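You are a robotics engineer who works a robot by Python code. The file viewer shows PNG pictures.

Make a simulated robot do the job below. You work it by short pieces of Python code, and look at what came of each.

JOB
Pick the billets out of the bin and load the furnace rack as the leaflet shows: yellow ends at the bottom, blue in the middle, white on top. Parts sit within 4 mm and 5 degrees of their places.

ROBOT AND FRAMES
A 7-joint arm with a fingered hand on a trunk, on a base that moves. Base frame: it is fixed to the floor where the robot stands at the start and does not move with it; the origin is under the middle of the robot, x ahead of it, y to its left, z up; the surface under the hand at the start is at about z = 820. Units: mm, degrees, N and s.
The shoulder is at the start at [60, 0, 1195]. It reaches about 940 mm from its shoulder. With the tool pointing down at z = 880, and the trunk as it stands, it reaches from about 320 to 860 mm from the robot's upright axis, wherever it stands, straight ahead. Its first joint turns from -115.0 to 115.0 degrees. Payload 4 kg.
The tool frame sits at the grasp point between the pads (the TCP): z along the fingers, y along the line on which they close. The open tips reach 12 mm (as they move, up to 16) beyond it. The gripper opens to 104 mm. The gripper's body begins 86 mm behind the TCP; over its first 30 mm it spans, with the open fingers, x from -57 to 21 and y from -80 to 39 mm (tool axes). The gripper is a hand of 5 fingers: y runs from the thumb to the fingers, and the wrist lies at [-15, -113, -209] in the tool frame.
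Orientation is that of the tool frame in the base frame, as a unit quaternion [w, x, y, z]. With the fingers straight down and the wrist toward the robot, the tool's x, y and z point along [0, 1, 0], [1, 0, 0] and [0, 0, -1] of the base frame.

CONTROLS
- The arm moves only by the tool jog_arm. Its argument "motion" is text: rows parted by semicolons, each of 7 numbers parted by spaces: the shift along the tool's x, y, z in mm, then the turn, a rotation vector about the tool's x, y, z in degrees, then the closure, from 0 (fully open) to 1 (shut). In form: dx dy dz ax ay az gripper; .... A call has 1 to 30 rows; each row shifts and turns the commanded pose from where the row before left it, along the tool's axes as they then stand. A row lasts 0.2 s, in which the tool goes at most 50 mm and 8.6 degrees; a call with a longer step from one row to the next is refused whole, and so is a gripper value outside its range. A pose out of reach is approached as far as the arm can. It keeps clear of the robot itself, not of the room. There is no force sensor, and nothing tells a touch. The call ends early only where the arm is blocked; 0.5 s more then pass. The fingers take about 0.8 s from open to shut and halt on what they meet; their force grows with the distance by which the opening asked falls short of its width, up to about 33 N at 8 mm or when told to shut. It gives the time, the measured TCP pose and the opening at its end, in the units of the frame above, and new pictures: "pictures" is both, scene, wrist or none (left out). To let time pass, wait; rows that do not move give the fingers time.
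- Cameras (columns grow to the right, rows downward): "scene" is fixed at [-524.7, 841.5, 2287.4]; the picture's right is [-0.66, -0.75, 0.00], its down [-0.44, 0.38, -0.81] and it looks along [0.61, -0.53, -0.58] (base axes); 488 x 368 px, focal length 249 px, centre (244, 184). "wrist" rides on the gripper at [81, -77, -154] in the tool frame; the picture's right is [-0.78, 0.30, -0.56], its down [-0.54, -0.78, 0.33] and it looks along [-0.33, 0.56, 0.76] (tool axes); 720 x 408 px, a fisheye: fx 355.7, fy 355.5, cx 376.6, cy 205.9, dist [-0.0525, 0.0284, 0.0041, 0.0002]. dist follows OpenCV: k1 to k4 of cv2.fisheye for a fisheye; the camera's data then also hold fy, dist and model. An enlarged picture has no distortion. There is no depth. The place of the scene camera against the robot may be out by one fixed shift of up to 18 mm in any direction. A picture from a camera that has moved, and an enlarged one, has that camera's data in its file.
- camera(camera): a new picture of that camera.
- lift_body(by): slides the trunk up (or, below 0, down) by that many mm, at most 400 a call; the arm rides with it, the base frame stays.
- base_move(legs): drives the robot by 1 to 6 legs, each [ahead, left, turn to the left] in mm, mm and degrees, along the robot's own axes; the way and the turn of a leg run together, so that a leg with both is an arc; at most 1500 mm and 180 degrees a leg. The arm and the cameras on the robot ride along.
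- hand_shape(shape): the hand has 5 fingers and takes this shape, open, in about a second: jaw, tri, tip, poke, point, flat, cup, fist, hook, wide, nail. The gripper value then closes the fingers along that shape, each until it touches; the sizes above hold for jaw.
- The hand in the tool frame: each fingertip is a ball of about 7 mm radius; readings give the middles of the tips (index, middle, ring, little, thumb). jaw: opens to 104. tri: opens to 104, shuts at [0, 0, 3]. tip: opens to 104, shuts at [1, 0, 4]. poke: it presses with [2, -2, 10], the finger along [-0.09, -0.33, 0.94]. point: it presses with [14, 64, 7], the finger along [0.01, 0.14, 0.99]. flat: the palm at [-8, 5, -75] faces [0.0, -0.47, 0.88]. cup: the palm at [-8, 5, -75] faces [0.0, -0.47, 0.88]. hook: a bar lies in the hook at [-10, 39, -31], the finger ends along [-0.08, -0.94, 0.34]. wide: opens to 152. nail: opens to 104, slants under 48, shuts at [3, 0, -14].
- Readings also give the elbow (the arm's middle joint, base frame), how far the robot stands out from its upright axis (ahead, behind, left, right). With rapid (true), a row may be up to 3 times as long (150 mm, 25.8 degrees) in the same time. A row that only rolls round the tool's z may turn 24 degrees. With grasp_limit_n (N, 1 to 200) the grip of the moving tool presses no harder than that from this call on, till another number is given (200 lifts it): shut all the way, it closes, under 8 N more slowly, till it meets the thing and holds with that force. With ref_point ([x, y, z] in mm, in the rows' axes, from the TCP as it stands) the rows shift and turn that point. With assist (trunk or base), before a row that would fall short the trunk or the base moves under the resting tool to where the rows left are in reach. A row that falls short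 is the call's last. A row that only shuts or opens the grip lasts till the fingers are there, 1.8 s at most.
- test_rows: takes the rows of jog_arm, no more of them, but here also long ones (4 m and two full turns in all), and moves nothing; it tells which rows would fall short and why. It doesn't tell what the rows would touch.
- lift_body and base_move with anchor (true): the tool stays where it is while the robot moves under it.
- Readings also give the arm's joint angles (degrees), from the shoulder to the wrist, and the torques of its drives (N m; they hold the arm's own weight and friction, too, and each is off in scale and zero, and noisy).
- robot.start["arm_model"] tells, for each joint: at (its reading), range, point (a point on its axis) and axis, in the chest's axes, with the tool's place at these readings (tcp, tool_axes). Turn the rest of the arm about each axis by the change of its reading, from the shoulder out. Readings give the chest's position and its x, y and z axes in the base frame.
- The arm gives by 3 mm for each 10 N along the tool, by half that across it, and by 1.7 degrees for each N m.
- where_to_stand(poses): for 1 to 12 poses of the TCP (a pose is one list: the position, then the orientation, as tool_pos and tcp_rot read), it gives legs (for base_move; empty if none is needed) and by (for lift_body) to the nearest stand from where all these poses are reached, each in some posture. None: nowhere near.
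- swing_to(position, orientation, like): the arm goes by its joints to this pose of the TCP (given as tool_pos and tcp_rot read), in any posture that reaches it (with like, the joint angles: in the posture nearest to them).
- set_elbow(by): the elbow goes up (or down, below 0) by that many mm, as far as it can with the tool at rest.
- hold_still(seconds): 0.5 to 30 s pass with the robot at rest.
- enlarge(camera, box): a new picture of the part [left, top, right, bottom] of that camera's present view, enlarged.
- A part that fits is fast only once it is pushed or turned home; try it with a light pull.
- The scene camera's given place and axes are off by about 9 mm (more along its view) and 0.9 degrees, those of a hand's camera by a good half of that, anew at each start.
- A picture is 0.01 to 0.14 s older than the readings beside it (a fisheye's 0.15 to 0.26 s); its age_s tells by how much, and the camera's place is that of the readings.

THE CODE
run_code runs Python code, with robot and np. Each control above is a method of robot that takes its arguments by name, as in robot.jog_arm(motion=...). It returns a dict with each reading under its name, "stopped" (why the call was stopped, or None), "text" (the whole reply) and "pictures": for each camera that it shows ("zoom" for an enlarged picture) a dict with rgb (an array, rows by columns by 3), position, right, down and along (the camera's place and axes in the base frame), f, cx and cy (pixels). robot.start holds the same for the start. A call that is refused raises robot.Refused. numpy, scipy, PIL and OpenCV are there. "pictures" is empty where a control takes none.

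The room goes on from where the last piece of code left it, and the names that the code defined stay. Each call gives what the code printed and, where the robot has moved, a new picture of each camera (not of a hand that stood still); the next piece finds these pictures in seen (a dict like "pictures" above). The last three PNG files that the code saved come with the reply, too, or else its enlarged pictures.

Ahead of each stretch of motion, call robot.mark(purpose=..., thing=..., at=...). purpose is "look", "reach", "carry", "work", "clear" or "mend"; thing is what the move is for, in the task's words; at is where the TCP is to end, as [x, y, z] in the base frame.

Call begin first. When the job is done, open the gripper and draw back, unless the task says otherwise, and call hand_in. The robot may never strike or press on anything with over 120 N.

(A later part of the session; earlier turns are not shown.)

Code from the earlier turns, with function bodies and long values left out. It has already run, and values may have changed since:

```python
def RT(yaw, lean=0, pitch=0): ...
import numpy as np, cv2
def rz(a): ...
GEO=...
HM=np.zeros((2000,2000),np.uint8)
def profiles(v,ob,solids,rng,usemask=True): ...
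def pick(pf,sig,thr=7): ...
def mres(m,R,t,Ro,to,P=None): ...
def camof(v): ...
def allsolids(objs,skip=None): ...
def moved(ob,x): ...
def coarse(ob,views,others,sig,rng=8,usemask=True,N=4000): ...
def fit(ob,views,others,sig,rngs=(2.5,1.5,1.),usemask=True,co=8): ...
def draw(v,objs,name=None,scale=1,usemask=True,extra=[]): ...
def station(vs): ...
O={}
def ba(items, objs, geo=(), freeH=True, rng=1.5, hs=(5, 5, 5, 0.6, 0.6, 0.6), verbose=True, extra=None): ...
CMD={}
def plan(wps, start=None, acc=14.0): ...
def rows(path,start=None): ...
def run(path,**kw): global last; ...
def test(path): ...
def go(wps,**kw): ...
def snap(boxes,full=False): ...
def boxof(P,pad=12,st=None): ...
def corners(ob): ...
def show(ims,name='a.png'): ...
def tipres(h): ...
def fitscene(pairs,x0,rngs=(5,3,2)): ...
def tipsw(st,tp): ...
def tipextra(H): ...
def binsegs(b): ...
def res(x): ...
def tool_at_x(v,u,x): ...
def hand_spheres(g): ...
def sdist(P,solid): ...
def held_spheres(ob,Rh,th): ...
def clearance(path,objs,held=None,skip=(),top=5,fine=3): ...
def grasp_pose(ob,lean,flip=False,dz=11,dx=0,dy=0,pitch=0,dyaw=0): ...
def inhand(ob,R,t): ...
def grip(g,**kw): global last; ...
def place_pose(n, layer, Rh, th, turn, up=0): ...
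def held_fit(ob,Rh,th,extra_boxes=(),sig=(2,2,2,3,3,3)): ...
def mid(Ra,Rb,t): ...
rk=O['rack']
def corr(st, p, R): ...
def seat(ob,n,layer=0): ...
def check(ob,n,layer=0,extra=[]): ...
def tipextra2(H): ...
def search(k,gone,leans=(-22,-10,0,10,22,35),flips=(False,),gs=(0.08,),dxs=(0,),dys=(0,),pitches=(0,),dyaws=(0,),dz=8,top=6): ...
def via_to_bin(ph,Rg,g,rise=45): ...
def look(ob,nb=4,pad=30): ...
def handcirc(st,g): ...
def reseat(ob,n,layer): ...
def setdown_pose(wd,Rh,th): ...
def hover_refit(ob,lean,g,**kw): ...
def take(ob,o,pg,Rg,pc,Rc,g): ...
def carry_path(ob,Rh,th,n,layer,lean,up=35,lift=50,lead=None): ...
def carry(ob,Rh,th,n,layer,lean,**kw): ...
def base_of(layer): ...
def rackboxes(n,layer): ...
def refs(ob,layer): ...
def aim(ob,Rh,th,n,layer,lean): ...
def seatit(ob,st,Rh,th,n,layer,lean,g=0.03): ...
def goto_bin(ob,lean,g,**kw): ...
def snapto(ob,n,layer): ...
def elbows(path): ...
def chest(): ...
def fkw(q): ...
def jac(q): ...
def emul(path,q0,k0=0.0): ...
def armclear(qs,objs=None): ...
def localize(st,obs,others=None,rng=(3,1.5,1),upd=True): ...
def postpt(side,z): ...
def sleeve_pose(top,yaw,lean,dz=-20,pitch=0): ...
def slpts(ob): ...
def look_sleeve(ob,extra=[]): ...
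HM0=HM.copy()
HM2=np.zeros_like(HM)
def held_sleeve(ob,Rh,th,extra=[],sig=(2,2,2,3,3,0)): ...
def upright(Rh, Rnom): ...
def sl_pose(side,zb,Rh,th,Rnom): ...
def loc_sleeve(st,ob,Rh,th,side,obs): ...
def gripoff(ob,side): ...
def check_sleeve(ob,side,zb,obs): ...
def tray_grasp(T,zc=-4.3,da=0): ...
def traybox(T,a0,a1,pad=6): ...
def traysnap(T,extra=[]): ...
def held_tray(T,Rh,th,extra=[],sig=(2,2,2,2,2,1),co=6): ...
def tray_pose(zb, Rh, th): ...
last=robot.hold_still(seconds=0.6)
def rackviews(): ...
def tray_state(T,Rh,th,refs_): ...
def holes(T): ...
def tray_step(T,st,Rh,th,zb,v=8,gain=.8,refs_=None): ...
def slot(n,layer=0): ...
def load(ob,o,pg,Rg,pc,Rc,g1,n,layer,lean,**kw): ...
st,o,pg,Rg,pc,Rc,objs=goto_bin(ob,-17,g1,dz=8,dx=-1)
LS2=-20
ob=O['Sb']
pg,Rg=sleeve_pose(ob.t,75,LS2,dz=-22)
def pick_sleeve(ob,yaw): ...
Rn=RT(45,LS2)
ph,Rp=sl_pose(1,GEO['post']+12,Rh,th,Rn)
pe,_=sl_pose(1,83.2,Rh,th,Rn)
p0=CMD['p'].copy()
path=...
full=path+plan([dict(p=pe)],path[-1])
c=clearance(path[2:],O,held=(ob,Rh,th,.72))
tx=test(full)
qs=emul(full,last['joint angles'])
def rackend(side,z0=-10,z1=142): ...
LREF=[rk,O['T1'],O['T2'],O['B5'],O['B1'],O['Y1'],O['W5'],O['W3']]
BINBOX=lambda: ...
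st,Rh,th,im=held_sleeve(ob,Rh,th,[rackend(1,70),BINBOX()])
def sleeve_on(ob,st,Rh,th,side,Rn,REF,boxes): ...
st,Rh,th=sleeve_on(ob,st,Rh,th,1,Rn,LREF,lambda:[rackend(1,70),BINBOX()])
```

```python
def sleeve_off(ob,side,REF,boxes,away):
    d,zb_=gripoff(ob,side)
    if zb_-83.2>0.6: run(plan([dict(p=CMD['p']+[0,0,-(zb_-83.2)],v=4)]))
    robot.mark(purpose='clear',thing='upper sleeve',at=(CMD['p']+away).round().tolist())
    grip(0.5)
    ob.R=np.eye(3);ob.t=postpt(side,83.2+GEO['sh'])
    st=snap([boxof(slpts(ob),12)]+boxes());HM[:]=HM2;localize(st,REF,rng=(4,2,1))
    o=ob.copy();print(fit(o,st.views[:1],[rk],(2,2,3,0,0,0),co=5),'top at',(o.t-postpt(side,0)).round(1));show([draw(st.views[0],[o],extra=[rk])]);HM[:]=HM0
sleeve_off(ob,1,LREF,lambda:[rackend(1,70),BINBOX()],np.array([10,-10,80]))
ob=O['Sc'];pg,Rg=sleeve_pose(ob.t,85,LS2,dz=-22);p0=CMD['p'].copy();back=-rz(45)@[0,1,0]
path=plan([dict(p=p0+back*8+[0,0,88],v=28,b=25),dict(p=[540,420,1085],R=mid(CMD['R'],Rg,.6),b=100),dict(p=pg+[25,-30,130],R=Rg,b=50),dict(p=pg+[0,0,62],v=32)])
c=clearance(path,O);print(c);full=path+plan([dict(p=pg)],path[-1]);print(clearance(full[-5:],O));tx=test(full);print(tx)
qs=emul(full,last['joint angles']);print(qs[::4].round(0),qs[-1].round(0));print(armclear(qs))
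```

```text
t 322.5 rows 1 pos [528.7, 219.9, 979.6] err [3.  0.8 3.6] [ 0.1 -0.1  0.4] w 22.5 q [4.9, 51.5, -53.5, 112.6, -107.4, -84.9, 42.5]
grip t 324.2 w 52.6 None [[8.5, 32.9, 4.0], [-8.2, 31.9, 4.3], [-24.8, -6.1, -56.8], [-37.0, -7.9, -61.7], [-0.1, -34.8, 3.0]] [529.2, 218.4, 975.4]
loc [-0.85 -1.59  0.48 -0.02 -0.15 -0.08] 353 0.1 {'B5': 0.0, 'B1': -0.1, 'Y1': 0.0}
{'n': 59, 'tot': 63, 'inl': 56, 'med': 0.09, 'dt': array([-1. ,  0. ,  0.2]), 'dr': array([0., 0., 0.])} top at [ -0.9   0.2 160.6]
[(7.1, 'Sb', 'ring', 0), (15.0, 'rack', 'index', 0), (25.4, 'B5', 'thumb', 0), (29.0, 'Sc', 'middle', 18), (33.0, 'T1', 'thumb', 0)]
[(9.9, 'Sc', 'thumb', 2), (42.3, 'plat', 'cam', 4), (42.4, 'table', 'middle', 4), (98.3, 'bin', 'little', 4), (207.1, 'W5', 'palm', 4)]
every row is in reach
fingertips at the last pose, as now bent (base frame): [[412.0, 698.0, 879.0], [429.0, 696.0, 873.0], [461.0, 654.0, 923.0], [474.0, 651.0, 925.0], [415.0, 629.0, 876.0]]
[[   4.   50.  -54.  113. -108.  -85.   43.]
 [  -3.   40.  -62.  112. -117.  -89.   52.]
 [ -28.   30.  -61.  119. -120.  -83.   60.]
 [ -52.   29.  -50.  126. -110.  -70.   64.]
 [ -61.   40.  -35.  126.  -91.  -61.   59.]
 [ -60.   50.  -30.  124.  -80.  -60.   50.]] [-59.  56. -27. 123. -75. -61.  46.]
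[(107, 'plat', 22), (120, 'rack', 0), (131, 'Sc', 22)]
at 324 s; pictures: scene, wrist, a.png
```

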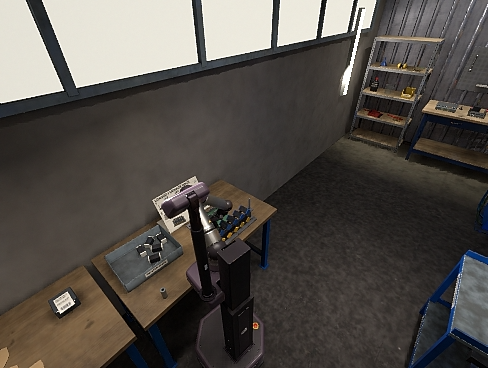

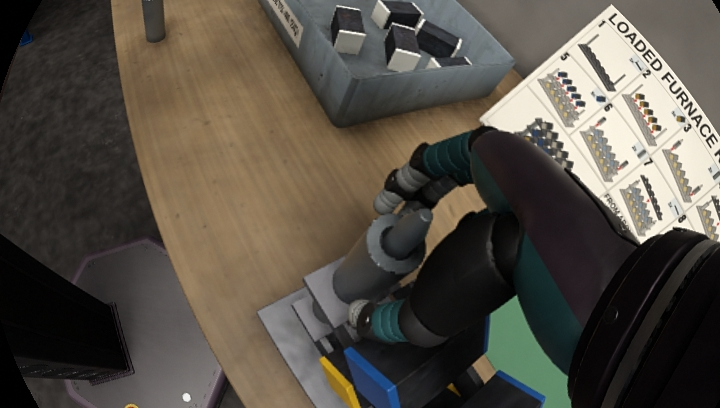

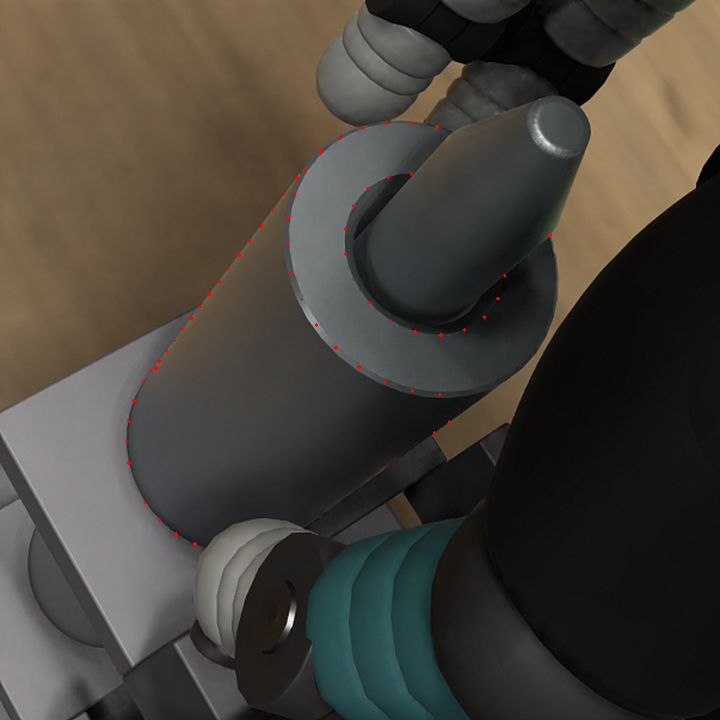

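```python
robot.mark(purpose='reach',thing='upper sleeve for the right post',at=pg.round().tolist())
run(path)
Rh,th=pick_sleeve(ob,85)
Rn=RT(-35,LS2);ph,Rp=sl_pose(-1,GEO['post']+12,Rh,th,Rn);pe,_=sl_pose(-1,83.2,Rh,th,Rn);p0=CMD['p'].copy()
path=plan([dict(p=p0+[4,-3,70],v=22,b=30),dict(p=[590,470,1085],R=mid(CMD['R'],Rp,.2),v=44,b=90),dict(p=[660,170,1125],R=mid(CMD['R'],Rp,.6),v=44,b=110),dict(p=[595,-150,ph[2]+24],R=mid(CMD['R'],Rp,.97),b=30),dict(p=ph+[-3,0,5],R=Rp,v=25)])
full=path+plan([dict(p=pe)],path[-1])
c=clearance(path[2:],O,held=(ob,Rh,th,.72));print(c);tx=test(full);print(tx)
c2=clearance([dict(p=pe,R=Rp,g=.7),dict(p=pe,R=Rp,g=.5)],O,skip=['Sc']);print(c2)
qs=emul(full,last['joint angles']);print(qs[::4].round(0));print(armclear(qs))
assert c[0][0]>15 and c2[0][0]>6 and tx.startswith('every')
robot.mark(purpose='carry',thing='upper sleeve onto the right post',at=pe.round().tolist())
run(path)
RREF=[rk,O['T1'],O['T2'],O['B4'],O['B3'],O['Y5']]
RBOX=lambda:[rackend(-1,70),traybox(O['T2'],-226,60)]
st,Rh,th,im=held_sleeve(ob,Rh,th,RBOX())
loc_sleeve(st,ob,Rh,th,-1,RREF)
HM[:]=HM2;show([im,draw(st.views[1],O.values())]);HM[:]=HM0
```

```text
t 328.5 rows 19 pos [419.4, 663.7, 942.0] err [ 0.3 -0.7  2.3] [0.2 0.2 0.1] w 52.5 q [-61.9, 44.0, -32.6, 126.0, -84.8, -60.5, 55.2]
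{'n': 67, 'tot': 84, 'inl': 60, 'med': 0.11, 'dt': array([-0.9,  2.6, -3.5]), 'dr': array([0., 0., 0.])}
t 330.4 rows 7 pos [416.9, 668.2, 874.4] err [-0.7  0.1  1.8] [0.1 0.1 0.5] w 52.5 q [-59.6, 56.3, -27.5, 122.4, -74.5, -61.1, 46.0]
grip t 332.3 w 23.9 None [[8.6, 14.4, 4.5], [-9.1, 16.1, 4.4], [-24.8, -7.1, -57.4], [-36.3, -8.3, -64.6], [-0.4, -24.2, 3.3]] [416.4, 667.7, 873.9]
held {'n': 61, 'tot': 70, 'inl': 58, 'med': 0.05, 'dt': array([ 2.2, -2.4,  3.6]), 'dr': array([-0.2,  0.4,  0. ])}
 in hand [  6.47  -2.25 -21.42] tilt [0.28 0.3 ]
[(25.0, 'rack', 'held', 26), (49.9, 'table', 'held', 0), (65.6, 'rack', 'middle', 26), (65.7, 'plat', 'cam', 0), (82.7, 'Sb', 'held', 14)]
every row is in reach
fingertips at the last pose, as now bent (base frame): [[608.0, -191.0, 974.0], [599.0, -206.0, 969.0], [560.0, -222.0, 1021.0], [552.0, -232.0, 1023.0], [571.0, -176.0, 972.0]]
[(5.4, 'rack', 'thumb', 0), (16.1, 'B4', 'thumb', 1), (23.5, 'T1', 'thumb', 1), (48.4, 'Sd', 'middle', 1), (78.1, 'B3', 'thumb', 1)]
[[ -60.   55.  -28.  123.  -75.  -61.   47.]
 [ -59.   41.  -36.  127.  -89.  -62.   57.]
 [ -46.   33.  -50.  122. -105.  -72.   68.]
 [ -28.   34.  -60.  111. -109.  -82.   76.]
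 [  -6.   41.  -63.  101. -103.  -86.   85.]
 [  16.   50.  -64.   87.  -95.  -87.   97.]
 [  35.   59.  -63.   69.  -87.  -82.  114.]
 [  45.   65.  -62.   57.  -84.  -79.  121.]
 [  45.   73.  -58.   60.  -79.  -73.  114.]]
[(103, 'rack', 34), (107, 'plat', 0), (137, 'Sc', 0)]
Traceback (most recent call last):
  File "code96", line 11, in <module>
    assert c[0][0]>15 and c2[0][0]>6 and tx.startswith('every')
           ^^^^^^^^^^^^^^^^^^^^^^^^^^^^^^^^^^^^^^^^^^^^^^^^^^^^
AssertionError
at 332 s; pictures: scene, wrist, b.png, a.png
```

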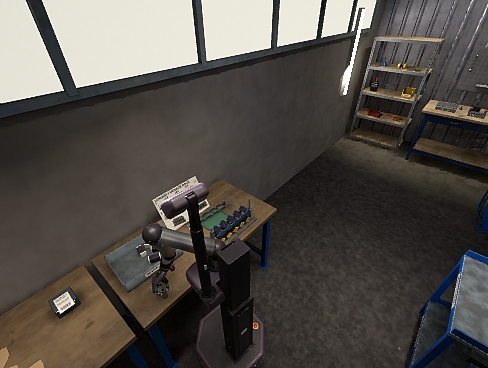

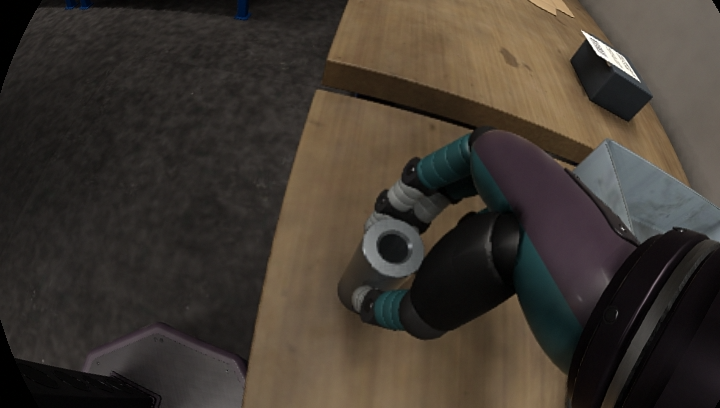

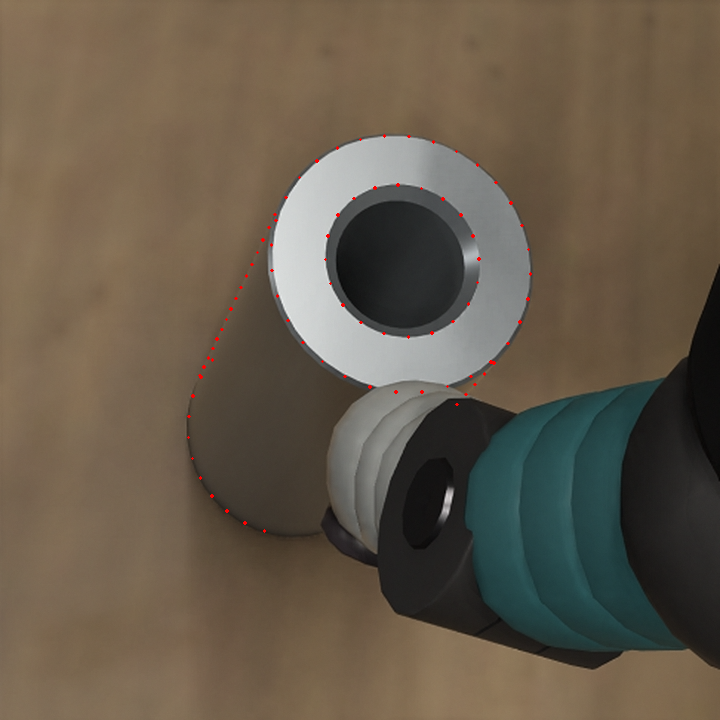

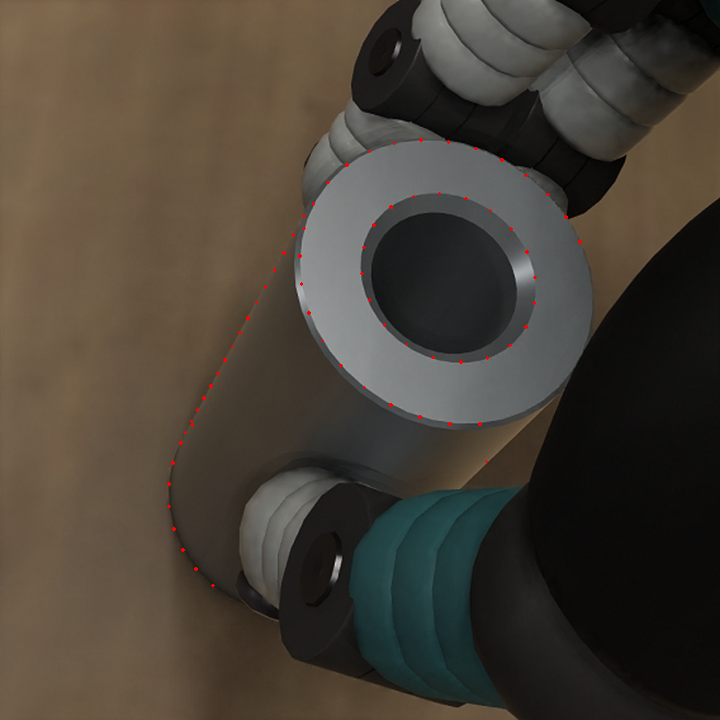

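```python
robot.mark(purpose='carry',thing='upper sleeve onto the right post',at=pe.round().tolist()); run(path)
RREF=[rk,O['T1'],O['T2'],O['B4'],O['B3'],O['Y5']]; RBOX=lambda:[rackend(-1,70),traybox(O['T2'],-226,60)]
st,Rh,th,im=held_sleeve(ob,Rh,th,RBOX()); r=loc_sleeve(st,ob,Rh,th,-1,RREF)
print(r)
import inspect
```

```text
t 339.3 rows 29 pos [589.5, -191.3, 1100.2] err [ 7.  -0.9 -3.4] [ 0.5 -0.1  0.4] w 20.8 q [44.6, 65.0, -61.0, 57.1, -85.0, -78.8, 121.7]
held {'n': 59, 'tot': 65, 'inl': 56, 'med': 0.06, 'dt': array([-2.3, -3.1,  1.4]), 'dr': array([ 6.1, -4.6,  0.1])}
 in hand [  3.33  -2.4  -24.04] tilt [-4.65 -6.64]
loc [ 0.51 -1.89  1.31  0.04  0.25  0.03] 533 0.09 {'B4': -0.1, 'B3': 0.0, 'Y5': -0.2}
sleeve bottom off axis [  8.1   3.  209.6] top [  2.2  -6.  286. ] tilt [-4.4 -6.7]
None
at 339 s; pictures: scene, wrist, 478_zoom.png, 479_zoom.png, 480_zoom.png
```

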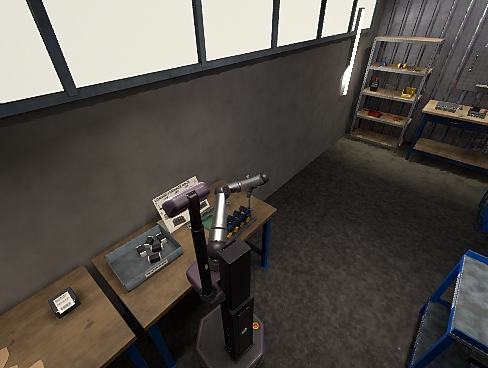

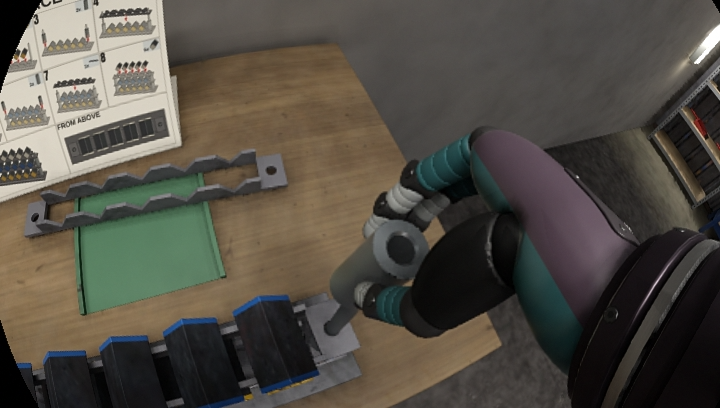

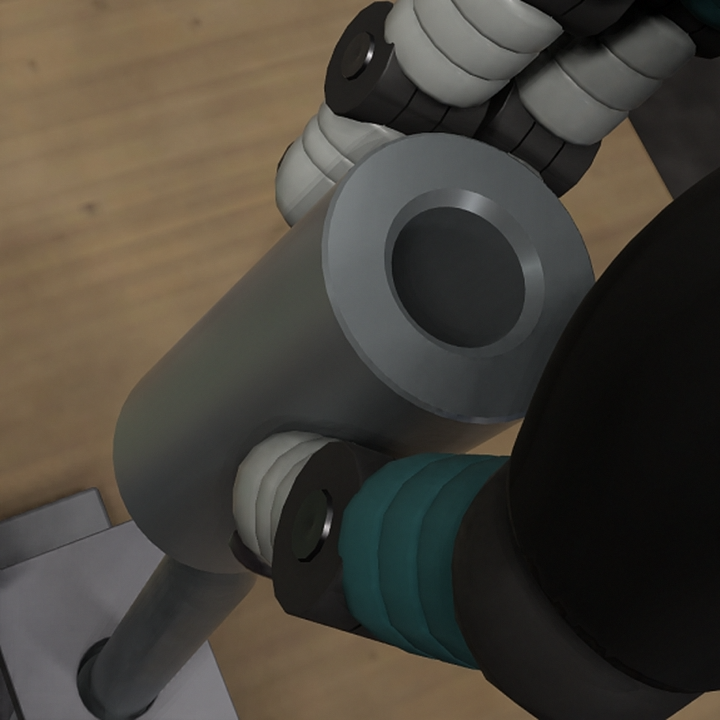

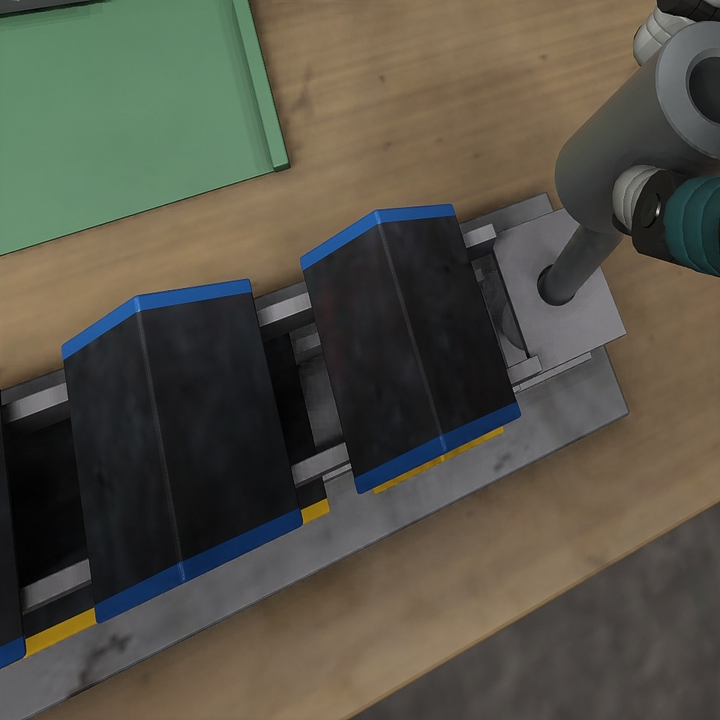

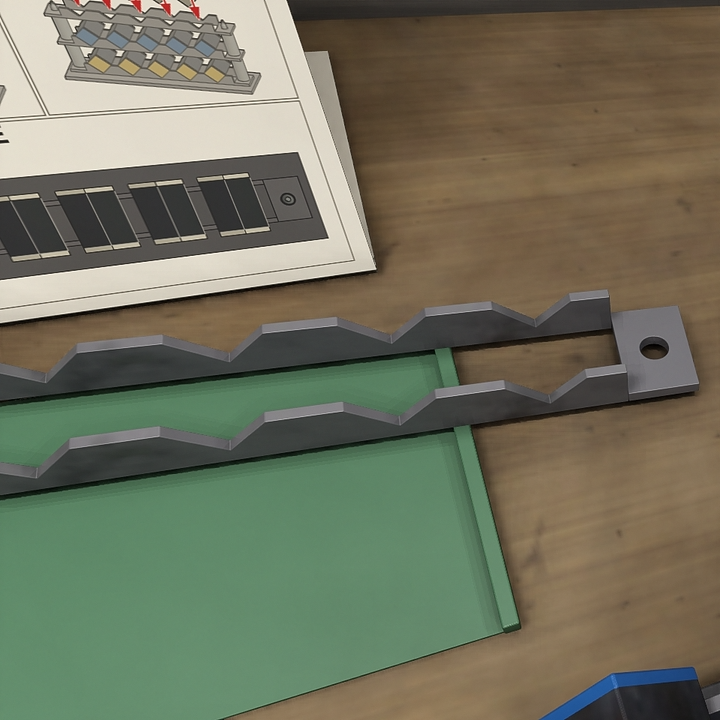

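```python
show([im])
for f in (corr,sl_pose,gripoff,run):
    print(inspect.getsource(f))
print(CMD['p'],last['tool_pos'],st.tool()[1])
ph,Rp=sl_pose(-1,GEO['post']+7,Rh,th,Rn);pc,Rc=corr(st,ph,Rp);print(ph,pc)
print(test(plan([dict(p=pc,R=Rc,v=14,b=3),dict(p=pc+[0,0,-40],v=8),dict(p=pc+[0,0,-117],v=20)])))
```

```text
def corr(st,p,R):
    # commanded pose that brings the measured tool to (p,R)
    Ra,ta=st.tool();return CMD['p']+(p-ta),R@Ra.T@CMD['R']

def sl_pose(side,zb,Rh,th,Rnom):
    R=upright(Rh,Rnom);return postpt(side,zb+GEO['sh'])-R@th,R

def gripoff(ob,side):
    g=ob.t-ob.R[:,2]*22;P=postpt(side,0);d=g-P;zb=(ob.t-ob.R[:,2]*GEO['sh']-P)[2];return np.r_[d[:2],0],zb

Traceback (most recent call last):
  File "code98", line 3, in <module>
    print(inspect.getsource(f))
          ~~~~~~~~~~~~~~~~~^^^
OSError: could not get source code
at 339 s; pictures: a.png
```

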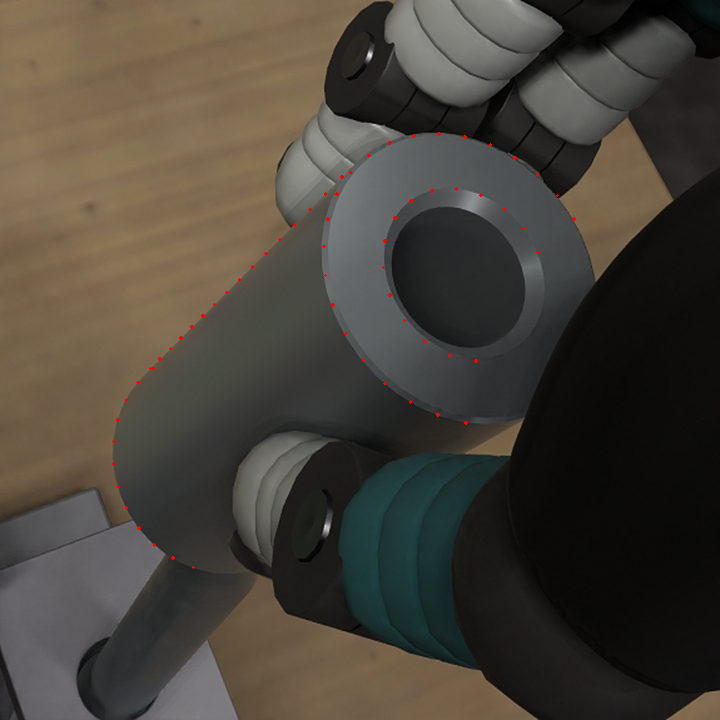

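```python
print(CMD['p'],last['tool_pos'],st.tool()[1],pe)
ph,Rp=sl_pose(-1,GEO['post']+7,Rh,th,Rn);pc,Rc=corr(st,ph,Rp);print(ph,pc)
print(test(plan([dict(p=pc,R=Rc,v=14,b=3),dict(p=pc+[0,0,-40],v=8),dict(p=pc+[0,0,-117],v=20)])))
print(last['text'])
```

```text
[ 582.5  -190.4  1103.57] [589.5, -191.3, 1100.2] [ 589.84 -193.32 1101.67] [ 585.46 -190.49  977.47]
[ 585.87 -189.92 1091.7 ] [ 578.54 -187.   1093.6 ]
every row is in reach
fingertips at the last pose, as now bent (base frame): [[600.0, -187.0, 972.0], [592.0, -203.0, 969.0], [558.0, -215.0, 1034.0], [550.0, -225.0, 1035.0], [565.0, -173.0, 971.0]]
time_s: 339.3
tool_pos: [589.5, -191.3, 1100.2]
tcp_rot: [-0.081, 0.872, 0.458, 0.154]
width: 20.8
shape: tri
fingertips: [[9.5, 12.6, 4.4], [-9.1, 16.1, 4.4], [-24.9, -4.9, -65.7], [-36.6, -4.9, -69.9], [0.2, -22.5, 3.7]]
joint angles: [44.6, 65.0, -61.0, 57.1, -85.0, -78.8, 121.7]
joint torques: [-0.22, -25.21, -5.51, -5.52, 1.35, 0.05, 0.0]
elbow: [458.0, 147.1, 1345.3]
joints allow a turn about the tool's z of: [40.0, -50.0]
trunk travel left (down, up): [-775.0, 215.0]
robot x, y, heading: [174.5, 369.8, 0.1]
stands out: [454.0, 276.0, 276.0, 650.0]
chest position: [175.4, 371.9, 1194.1]
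chest axes: [[1.0, 0.0025, -0.0014], [-0.0024, 1.0, 0.0015], [0.0014, -0.0015, 1.0]]
at 339 s; pictures: scene, wrist
```

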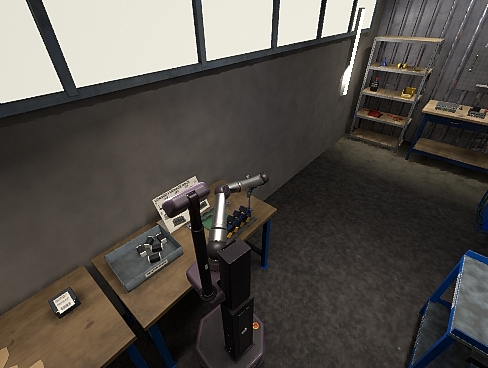

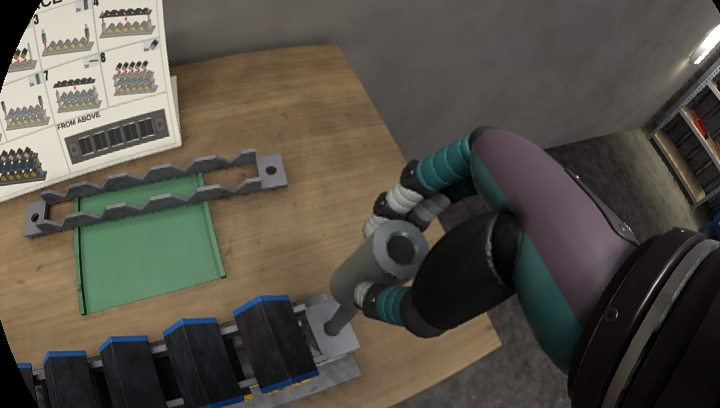

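```python
st,Rh,th=sleeve_on(ob,st,Rh,th,-1,Rn,RREF,RBOX)
```

```text
t 341.6 rows 9 pos [583.6, -186.8, 1052.3] err [ 5.1  0.2 -1.3] [ 0.2 -0.   0.2] w 20.4 q [38.7, 66.3, -61.9, 66.4, -83.4, -69.9, 111.9]
held {'n': 59, 'tot': 66, 'inl': 56, 'med': 0.08, 'dt': array([ 0.9, -0.7, -1.7]), 'dr': array([-0.9,  0.3, -0. ])}
 in hand [  2.95  -1.32 -22.37] tilt [-0.06  1.33]
loc [ 0.56 -0.97  2.36  0.02  0.14  0.1 ] 528 0.1 {'B4': 0.0, 'B3': -0.0, 'Y5': -0.0}
sleeve bottom off axis [ -0.2  -0.1 159.4] top [ -0.1   1.7 236.6] tilt [0.1 1.3]
t 343.8 rows 9 pos [583.2, -189.5, 977.4] err [ 4.5 -1.3 -0.5] [ 0.2 -0.2  0.3] w 20.3 q [40.0, 72.2, -57.7, 66.9, -78.6, -65.4, 106.3]
held {'n': 51, 'tot': 65, 'inl': 49, 'med': 0.09, 'dt': array([-0.1, -0. ,  0.6]), 'dr': array([1.6, 0.2, 0. ])}
 in hand [  2.97  -1.39 -23.02] tilt [ 0.07 -0.27]
loc [ 0.9   0.63  4.04  0.05  0.27 -0.02] 615 0.1 {'B4': 0.1, 'B3': 0.1, 'Y5': -0.0}
sleeve bottom off axis [-0.4  1.7 87.8] top [  0.1   1.2 165. ] tilt [ 0.3 -0.3]
at 344 s; pictures: scene, wrist, a.png
```

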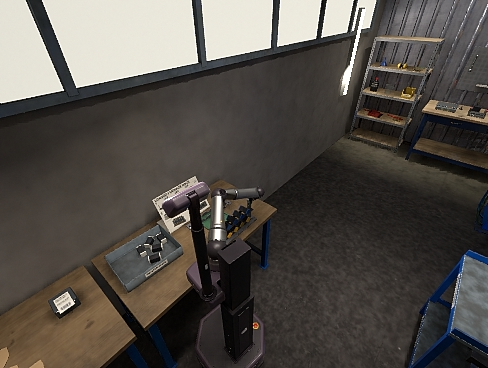

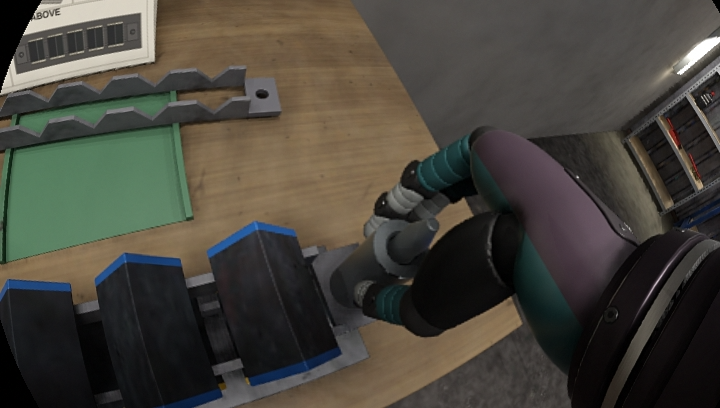

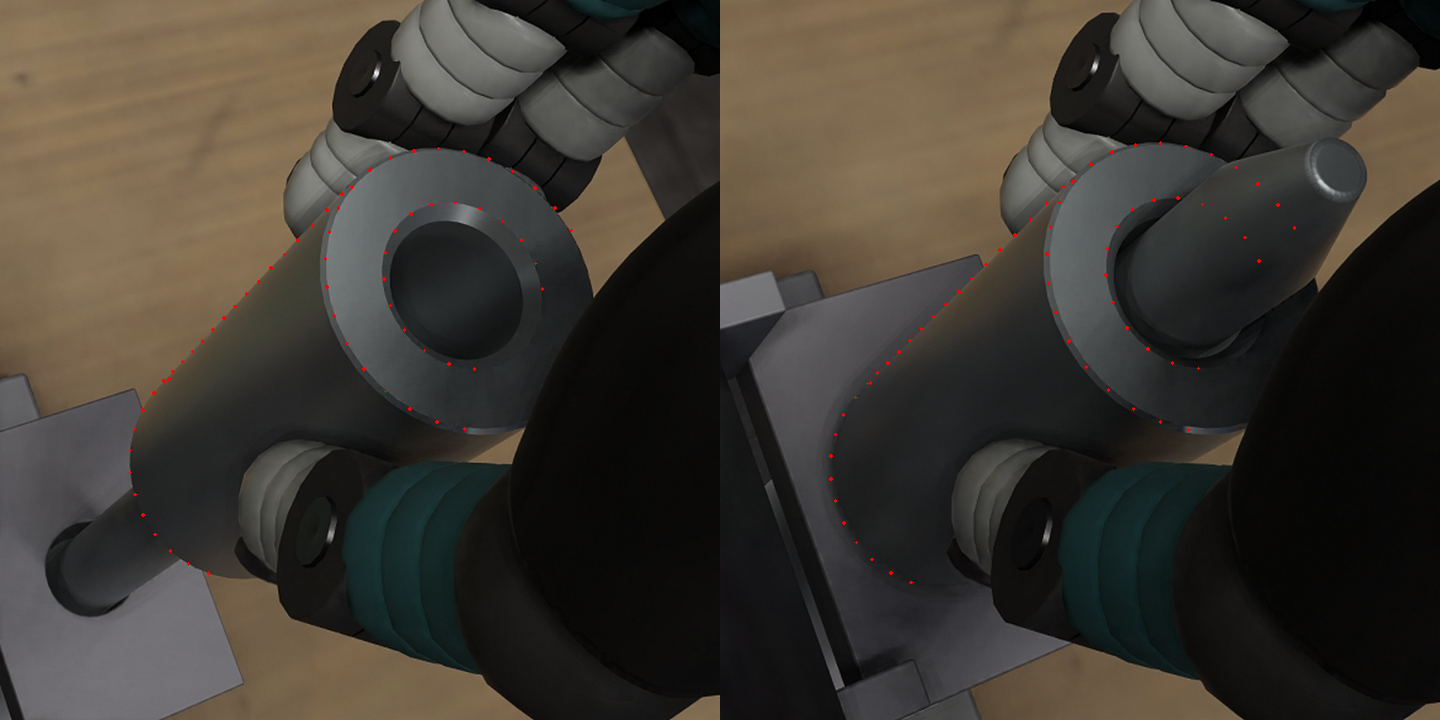

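```python
sleeve_off(ob,-1,RREF,RBOX,np.array([0,0,80]))
```

```text
t 344.5 rows 2 pos [583.9, -188.5, 976.7] err [ 5.2 -0.3  3.5] [-0.  -0.3  0.4] w 20.5 q [40.2, 72.5, -57.6, 66.6, -78.5, -65.3, 106.2]
grip t 346.2 w 52.3 None [[8.7, 33.1, 4.1], [-9.3, 33.5, 3.9], [-25.4, -7.5, -55.5], [-37.4, -9.3, -61.9], [0.2, -33.6, 3.2]] [583.4, -187.2, 969.7]
loc [ 0.61 -0.06  0.91 -0.    0.11  0.04] 614 0.1 {'B4': -0.0, 'B3': -0.0, 'Y5': -0.0}
{'n': 50, 'tot': 56, 'inl': 49, 'med': 0.08, 'dt': array([0.1, 0.7, 0.7]), 'dr': array([0., 0., 0.])} top at [  0.2   0.9 161.1]
at 346 s; pictures: scene, wrist, a.png
```

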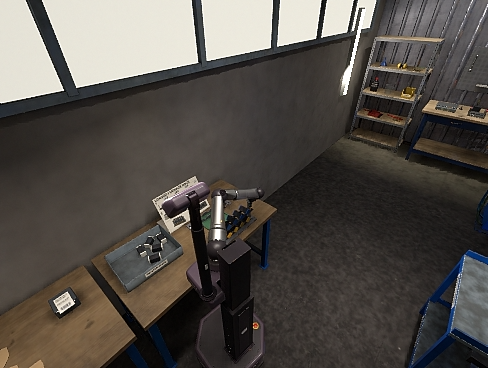

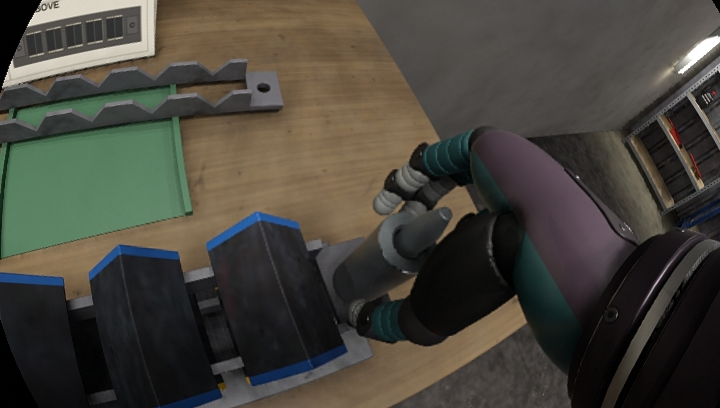

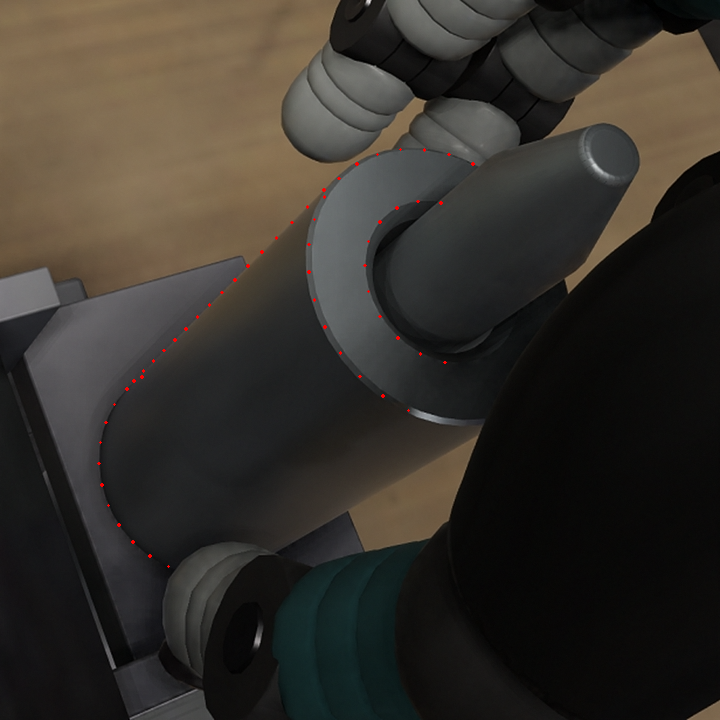

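```python
T=O['T2'];pg,Rg=tray_grasp(T,zc=-5.3);p0=CMD['p'].copy();ex=CMD['R'][:,0]
print(p0,ex,CMD['R'].round(2),pg)
for sx in (0,4,8):
    up=p0+[0,0,88]-sx*np.r_[ex[:2],0]
    wps=[dict(p=p0+[0,0,30]-sx*.6*np.r_[ex[:2],0],v=22,b=10),dict(p=up+[0,0,4],v=30,b=18),dict(p=[700,-95,1075],R=mid(CMD['R'],Rg,.45),g=.35,b=70),dict(p=pg+[0,0,75],R=Rg,g=.24)]
    path=plan(wps);off=st.tool()[1]*0
    pm=[dict(p=r['p']+(np.array(last['tool_pos'])-CMD['p']),R=r['R'],g=r['g']) for r in path]
    print(sx,len(path),clearance(pm,O),clearance(pm[5:],O))
print(test(path+[dict(p=pg,R=Rg,g=.24)]).split('\n')[0])
qs=emul(path,last['joint angles']);print(armclear(qs));print(np.round(qs[-1]))
```

```text
[ 578.7  -188.19  973.24] [0.57 0.8  0.2 ] [[ 0.57  0.82  0.12]
 [ 0.8  -0.58  0.16]
 [ 0.2   0.01 -0.98]] [828.39  35.74 836.93]
0 19 [(5.5, 'Sc', 'ring', 1), (11.5, 'rack', 'index', 0), (15.4, 'B4', 'thumb', 0), (19.8, 'leaf', 'middle', 18), (26.0, 'T1', 'thumb', 0)] [(17.6, 'rack', 'middle', 0), (19.8, 'leaf', 'middle', 13), (27.3, 'Sc', 'middle', 0), (37.7, 'T2', 'middle', 13), (59.5, 'B4', 'thumb', 0)]
4 19 [(6.3, 'Sc', 'ring', 0), (11.3, 'rack', 'index', 0), (15.8, 'B4', 'thumb', 0), (19.8, 'leaf', 'middle', 18), (26.0, 'T1', 'thumb', 0)] [(18.5, 'rack', 'thumb', 1), (19.8, 'leaf', 'middle', 13), (27.6, 'Sc', 'middle', 0), (37.7, 'T2', 'middle', 13), (61.1, 'B4', 'thumb', 0)]
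8 19 [(7.1, 'Sc', 'ring', 0), (11.2, 'rack', 'index', 0), (16.2, 'B4', 'thumb', 0), (19.8, 'leaf', 'middle', 18), (26.0, 'T1', 'thumb', 0)] [(17.8, 'rack', 'index', 0), (19.8, 'leaf', 'middle', 13), (27.8, 'Sc', 'middle', 0), (37.7, 'T2', 'middle', 13), (62.7, 'B4', 'thumb', 0)]
every row is in reach
[(106, 'rack', 18), (110, 'plat', 18), (120, 'Sb', 18)]
[ 13.  78. -53.  60. -80. -56.  94.]
at 346 s; pictures: scene, wrist
```

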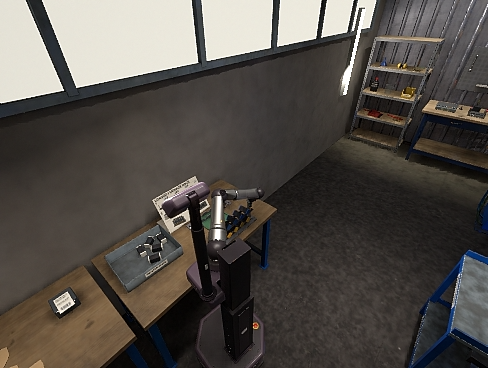

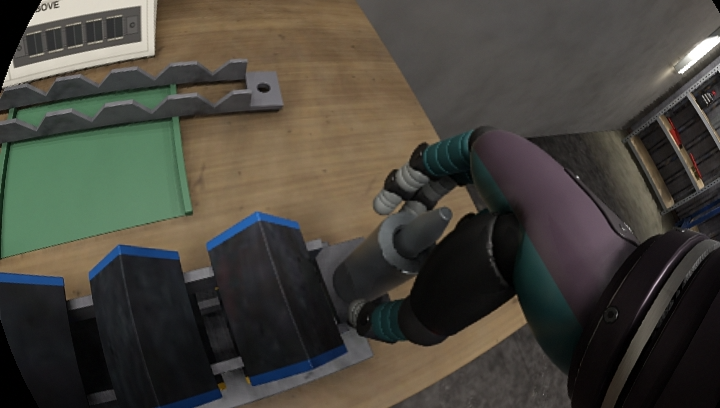

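```python
sx=6;up=p0+[0,0,88]-sx*np.r_[ex[:2],0]
wps=[dict(p=p0+[0,0,30]-sx*.6*np.r_[ex[:2],0],v=22,b=10),dict(p=up+[0,0,4],v=30,b=18),dict(p=[700,-95,1075],R=mid(CMD['R'],Rg,.45),g=.35,b=70),dict(p=pg+[-3,0,75],R=Rg,g=.24)]
path=plan(wps);print(clearance([dict(p=pg+[0,0,75],R=Rg,g=.24),dict(p=pg,R=Rg,g=.24)],O))
robot.mark(purpose='reach',thing='top tray',at=pg.round().tolist());run(path)
st=traysnap(T);o=T.copy();print(fit(o,st.views,[v for k,v in O.items() if k!='T2'],(4,4,2,1,1,2),co=8));print(o.t,o.yaw(),np.degrees(o.R[2,:2]))
show([draw(st.views[0],[o]),draw(st.views[1],[o])])
```

```text
[(4.3, 'T2', 'index', 1), (4.4, 'table', 'middle', 1), (24.6, 'leaf', 'middle', 1), (82.4, 'T1', 'wrist', 1), (89.8, 'B2', 'wrist', 1)]
t 351.0 rows 19 pos [828.4, 36.7, 911.3] err [ 3.   1.  -0.6] [0.3 0.  0.2] w 78.1 q [12.4, 78.4, -53.9, 61.0, -78.6, -57.1, 93.4]
{'n': 280, 'tot': 282, 'inl': 275, 'med': 0.1, 'dt': array([-0.1,  0.3, -0. ]), 'dr': array([-0. ,  0.2, -0. ])}
[828.28  36.01 839.21] 2.9933452144529658 [-0.21 -0.02]
at 351 s; pictures: scene, wrist, a.png
```

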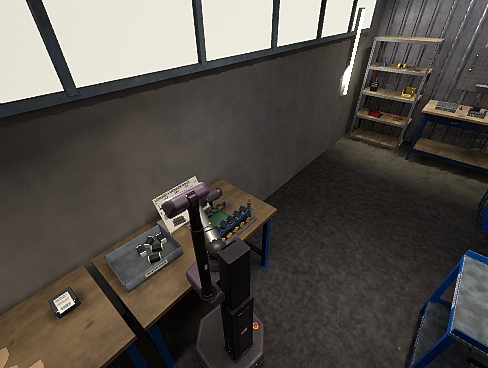

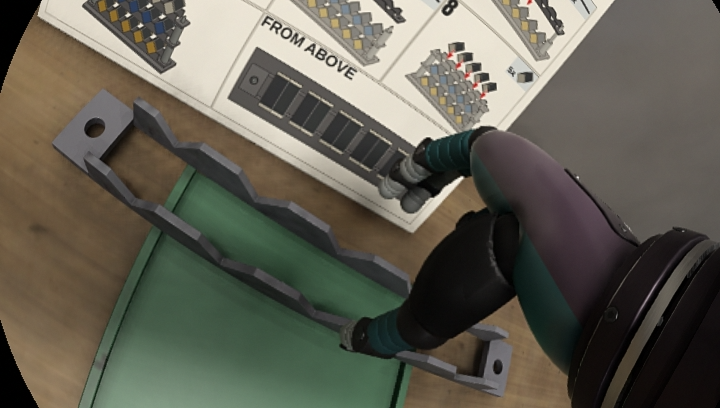

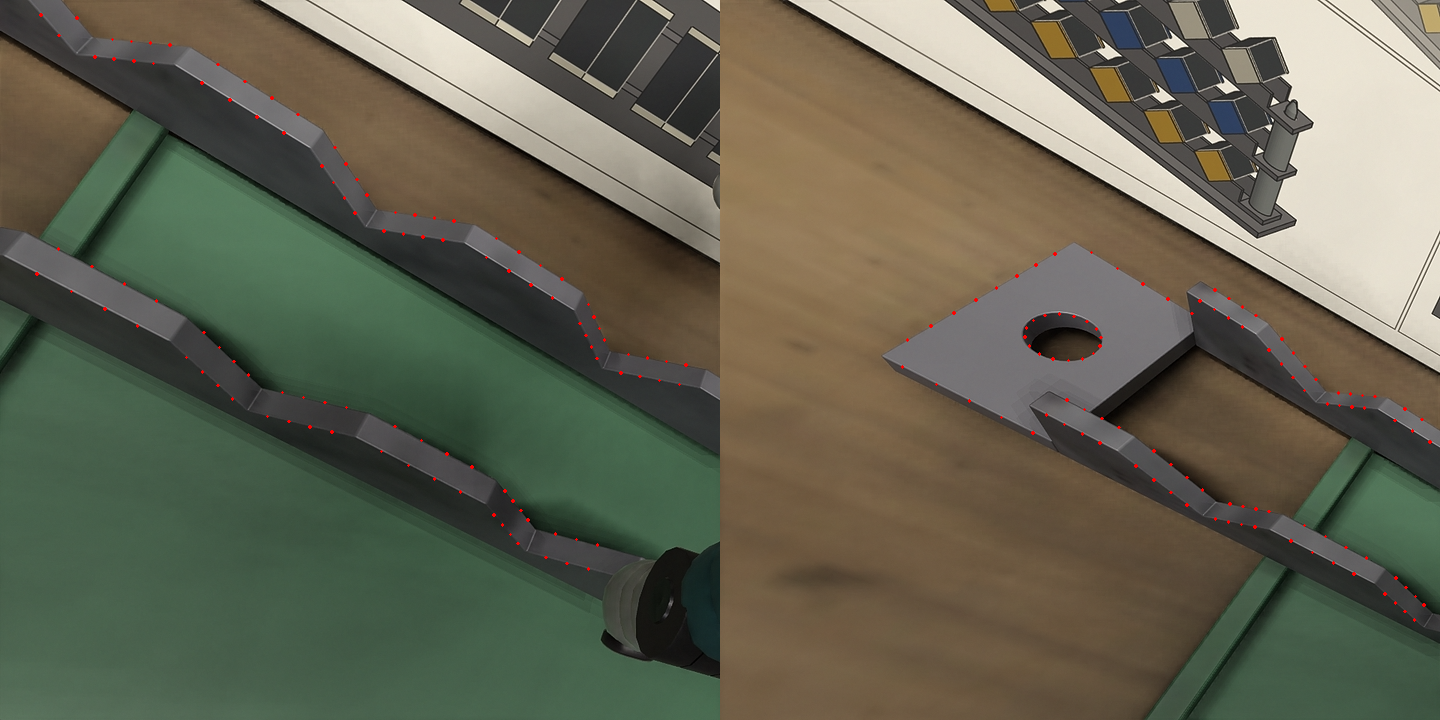

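```python
pg,Rg=tray_grasp(o,zc=-5.3);pc,Rc=corr(st,pg,Rg);print(pg,pc)
run(plan([dict(p=pc+[0,0,35],R=Rc,v=25,b=10),dict(p=pc,v=12)]))
st=traysnap(T);o=T.copy();print(fit(o,st.views,[v for k,v in O.items() if k!='T2'],(4,4,2,1,1,2),co=8))
R_,t_=st.tool();a,b=inhand(o,R_,t_);print(b,' tips in tray',((np.array(last['fingertips'])-b)@a).round(1)[[0,1,4]].tolist())
show([draw(st.views[0],[o]),draw(st.views[1],[o])])
```

```text
[828.28  36.01 836.91] [825.21  34.73 838.23]
t 353.0 rows 7 pos [828.9, 35.3, 836.5] err [ 3.7  0.6 -1.7] [0.1 0.1 0.1] w 78.1 q [14.5, 85.8, -50.4, 56.5, -74.6, -51.8, 90.1]
{'n': 246, 'tot': 250, 'inl': 245, 'med': 0.09, 'dt': array([ 0.1,  1.2, -0.6]), 'dr': array([-0. ,  0.1,  0.1])}
[ 1.26 -0.84 -2.45]  tips in tray [[46.3, 7.2, -7.0], [46.9, -9.0, -6.0], [-45.5, -1.4, -5.8]]
at 353 s; pictures: scene, wrist, a.png
```

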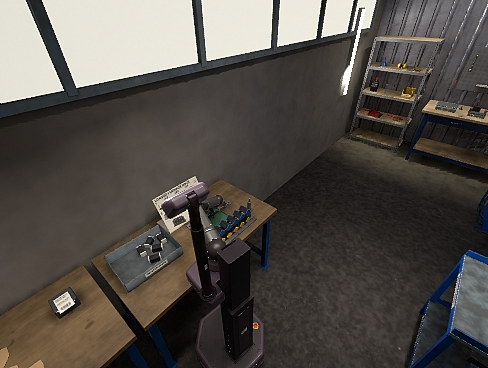

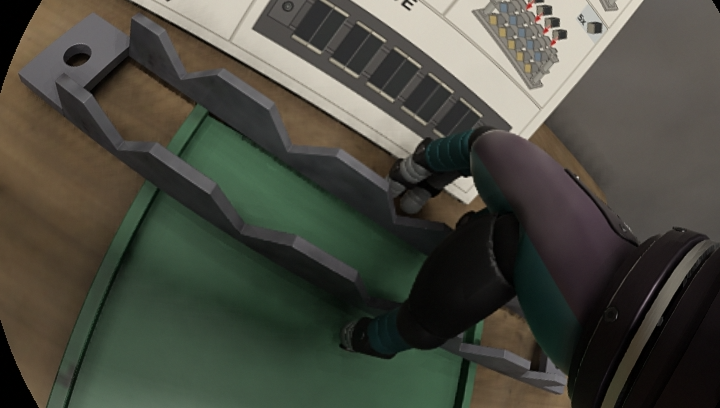

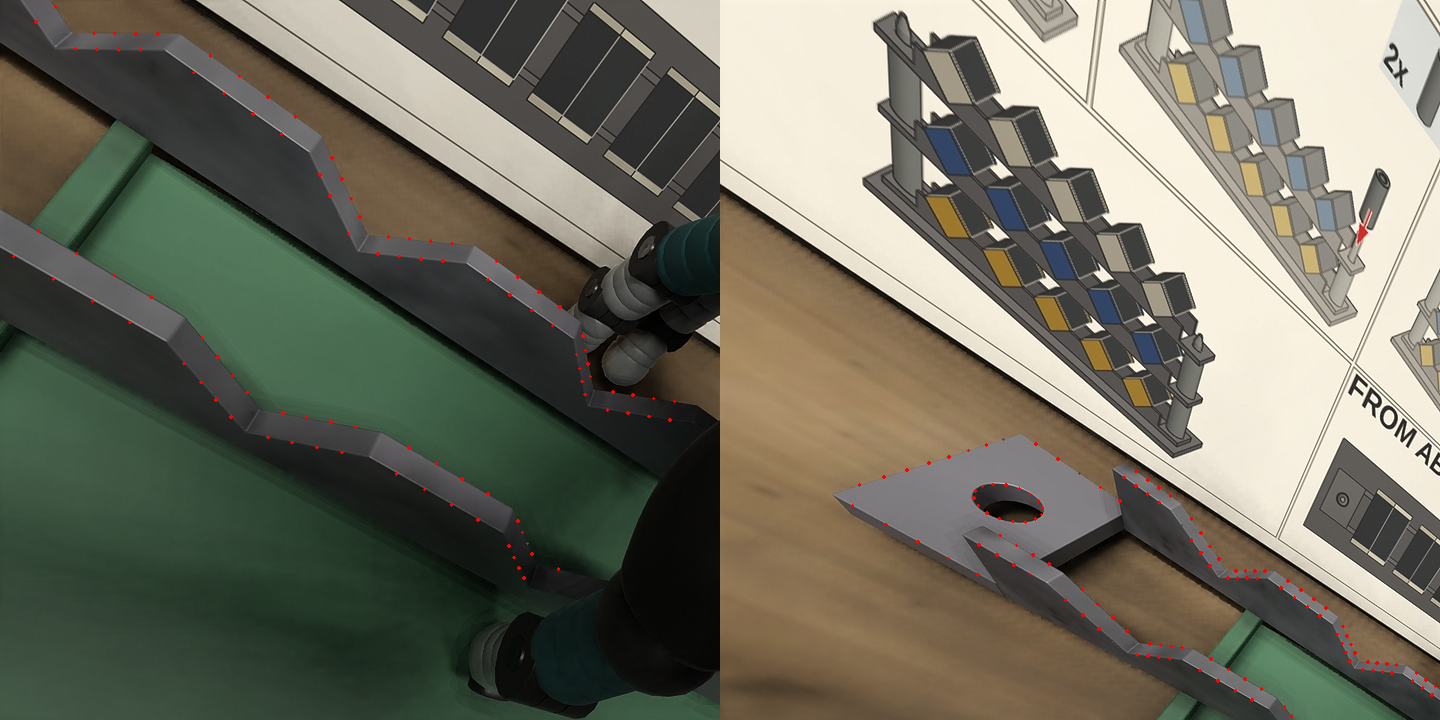

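```python
Rh,th=inhand(o,R_,t_);th=th+np.array([-1.2,0,1.0])
run([dict(p=CMD['p']+[0,1.2,1.0],R=CMD['R'].copy(),g=0.3)])
grip(1,grasp_limit_n=200)
pe,Re=tray_pose(160.4,Rh,th)
robot.mark(purpose='carry',thing='top tray onto the posts',at=pe.round().tolist())
run(plan([dict(p=CMD['p']+[0,0,22],v=10)],acc=5))
st,Rh,th=held_tray(T,Rh,th);show([draw(st.views[0],[T]),draw(st.views[1],[T])])
```

```text
t 353.8 rows 1 pos [827.0, 37.4, 838.2] err [ 1.8  1.5 -1. ] [ 0.2 -0.   0.2] w 72.7 q [14.3, 85.6, -50.4, 57.0, -74.5, -51.9, 89.9]
grip t 355.3 w 49.9 None [[9.4, 31.6, 4.3], [-9.2, 32.5, 3.7], [-24.7, -7.6, -58.3], [-35.3, -8.3, -64.0], [0.3, -34.9, 3.0]] [826.6, 37.5, 837.9]
t 356.9 rows 4 pos [828.5, 36.6, 858.7] err [ 3.3  0.7 -2.5] [ 0.2 -0.   0.2] w 43.2 q [13.5, 83.1, -51.2, 58.8, -75.9, -53.1, 90.8]
held {'n': 251, 'tot': 256, 'inl': 245, 'med': 0.1, 'dt': array([ 0.9, -1.2,  0.4]), 'dr': array([ 1.2, -0.1, -0.5])}
 in hand [-1.16  0.03 -1.85] turn [-0.19  1.16  0.45] level [0.13 1.27] yaw 2.65
 tips in tray [[32.1, 8.5, -6.6], [32.5, -8.0, -5.5], [-35.0, 1.2, -4.7]]
at 357 s; pictures: scene, wrist, a.png
```

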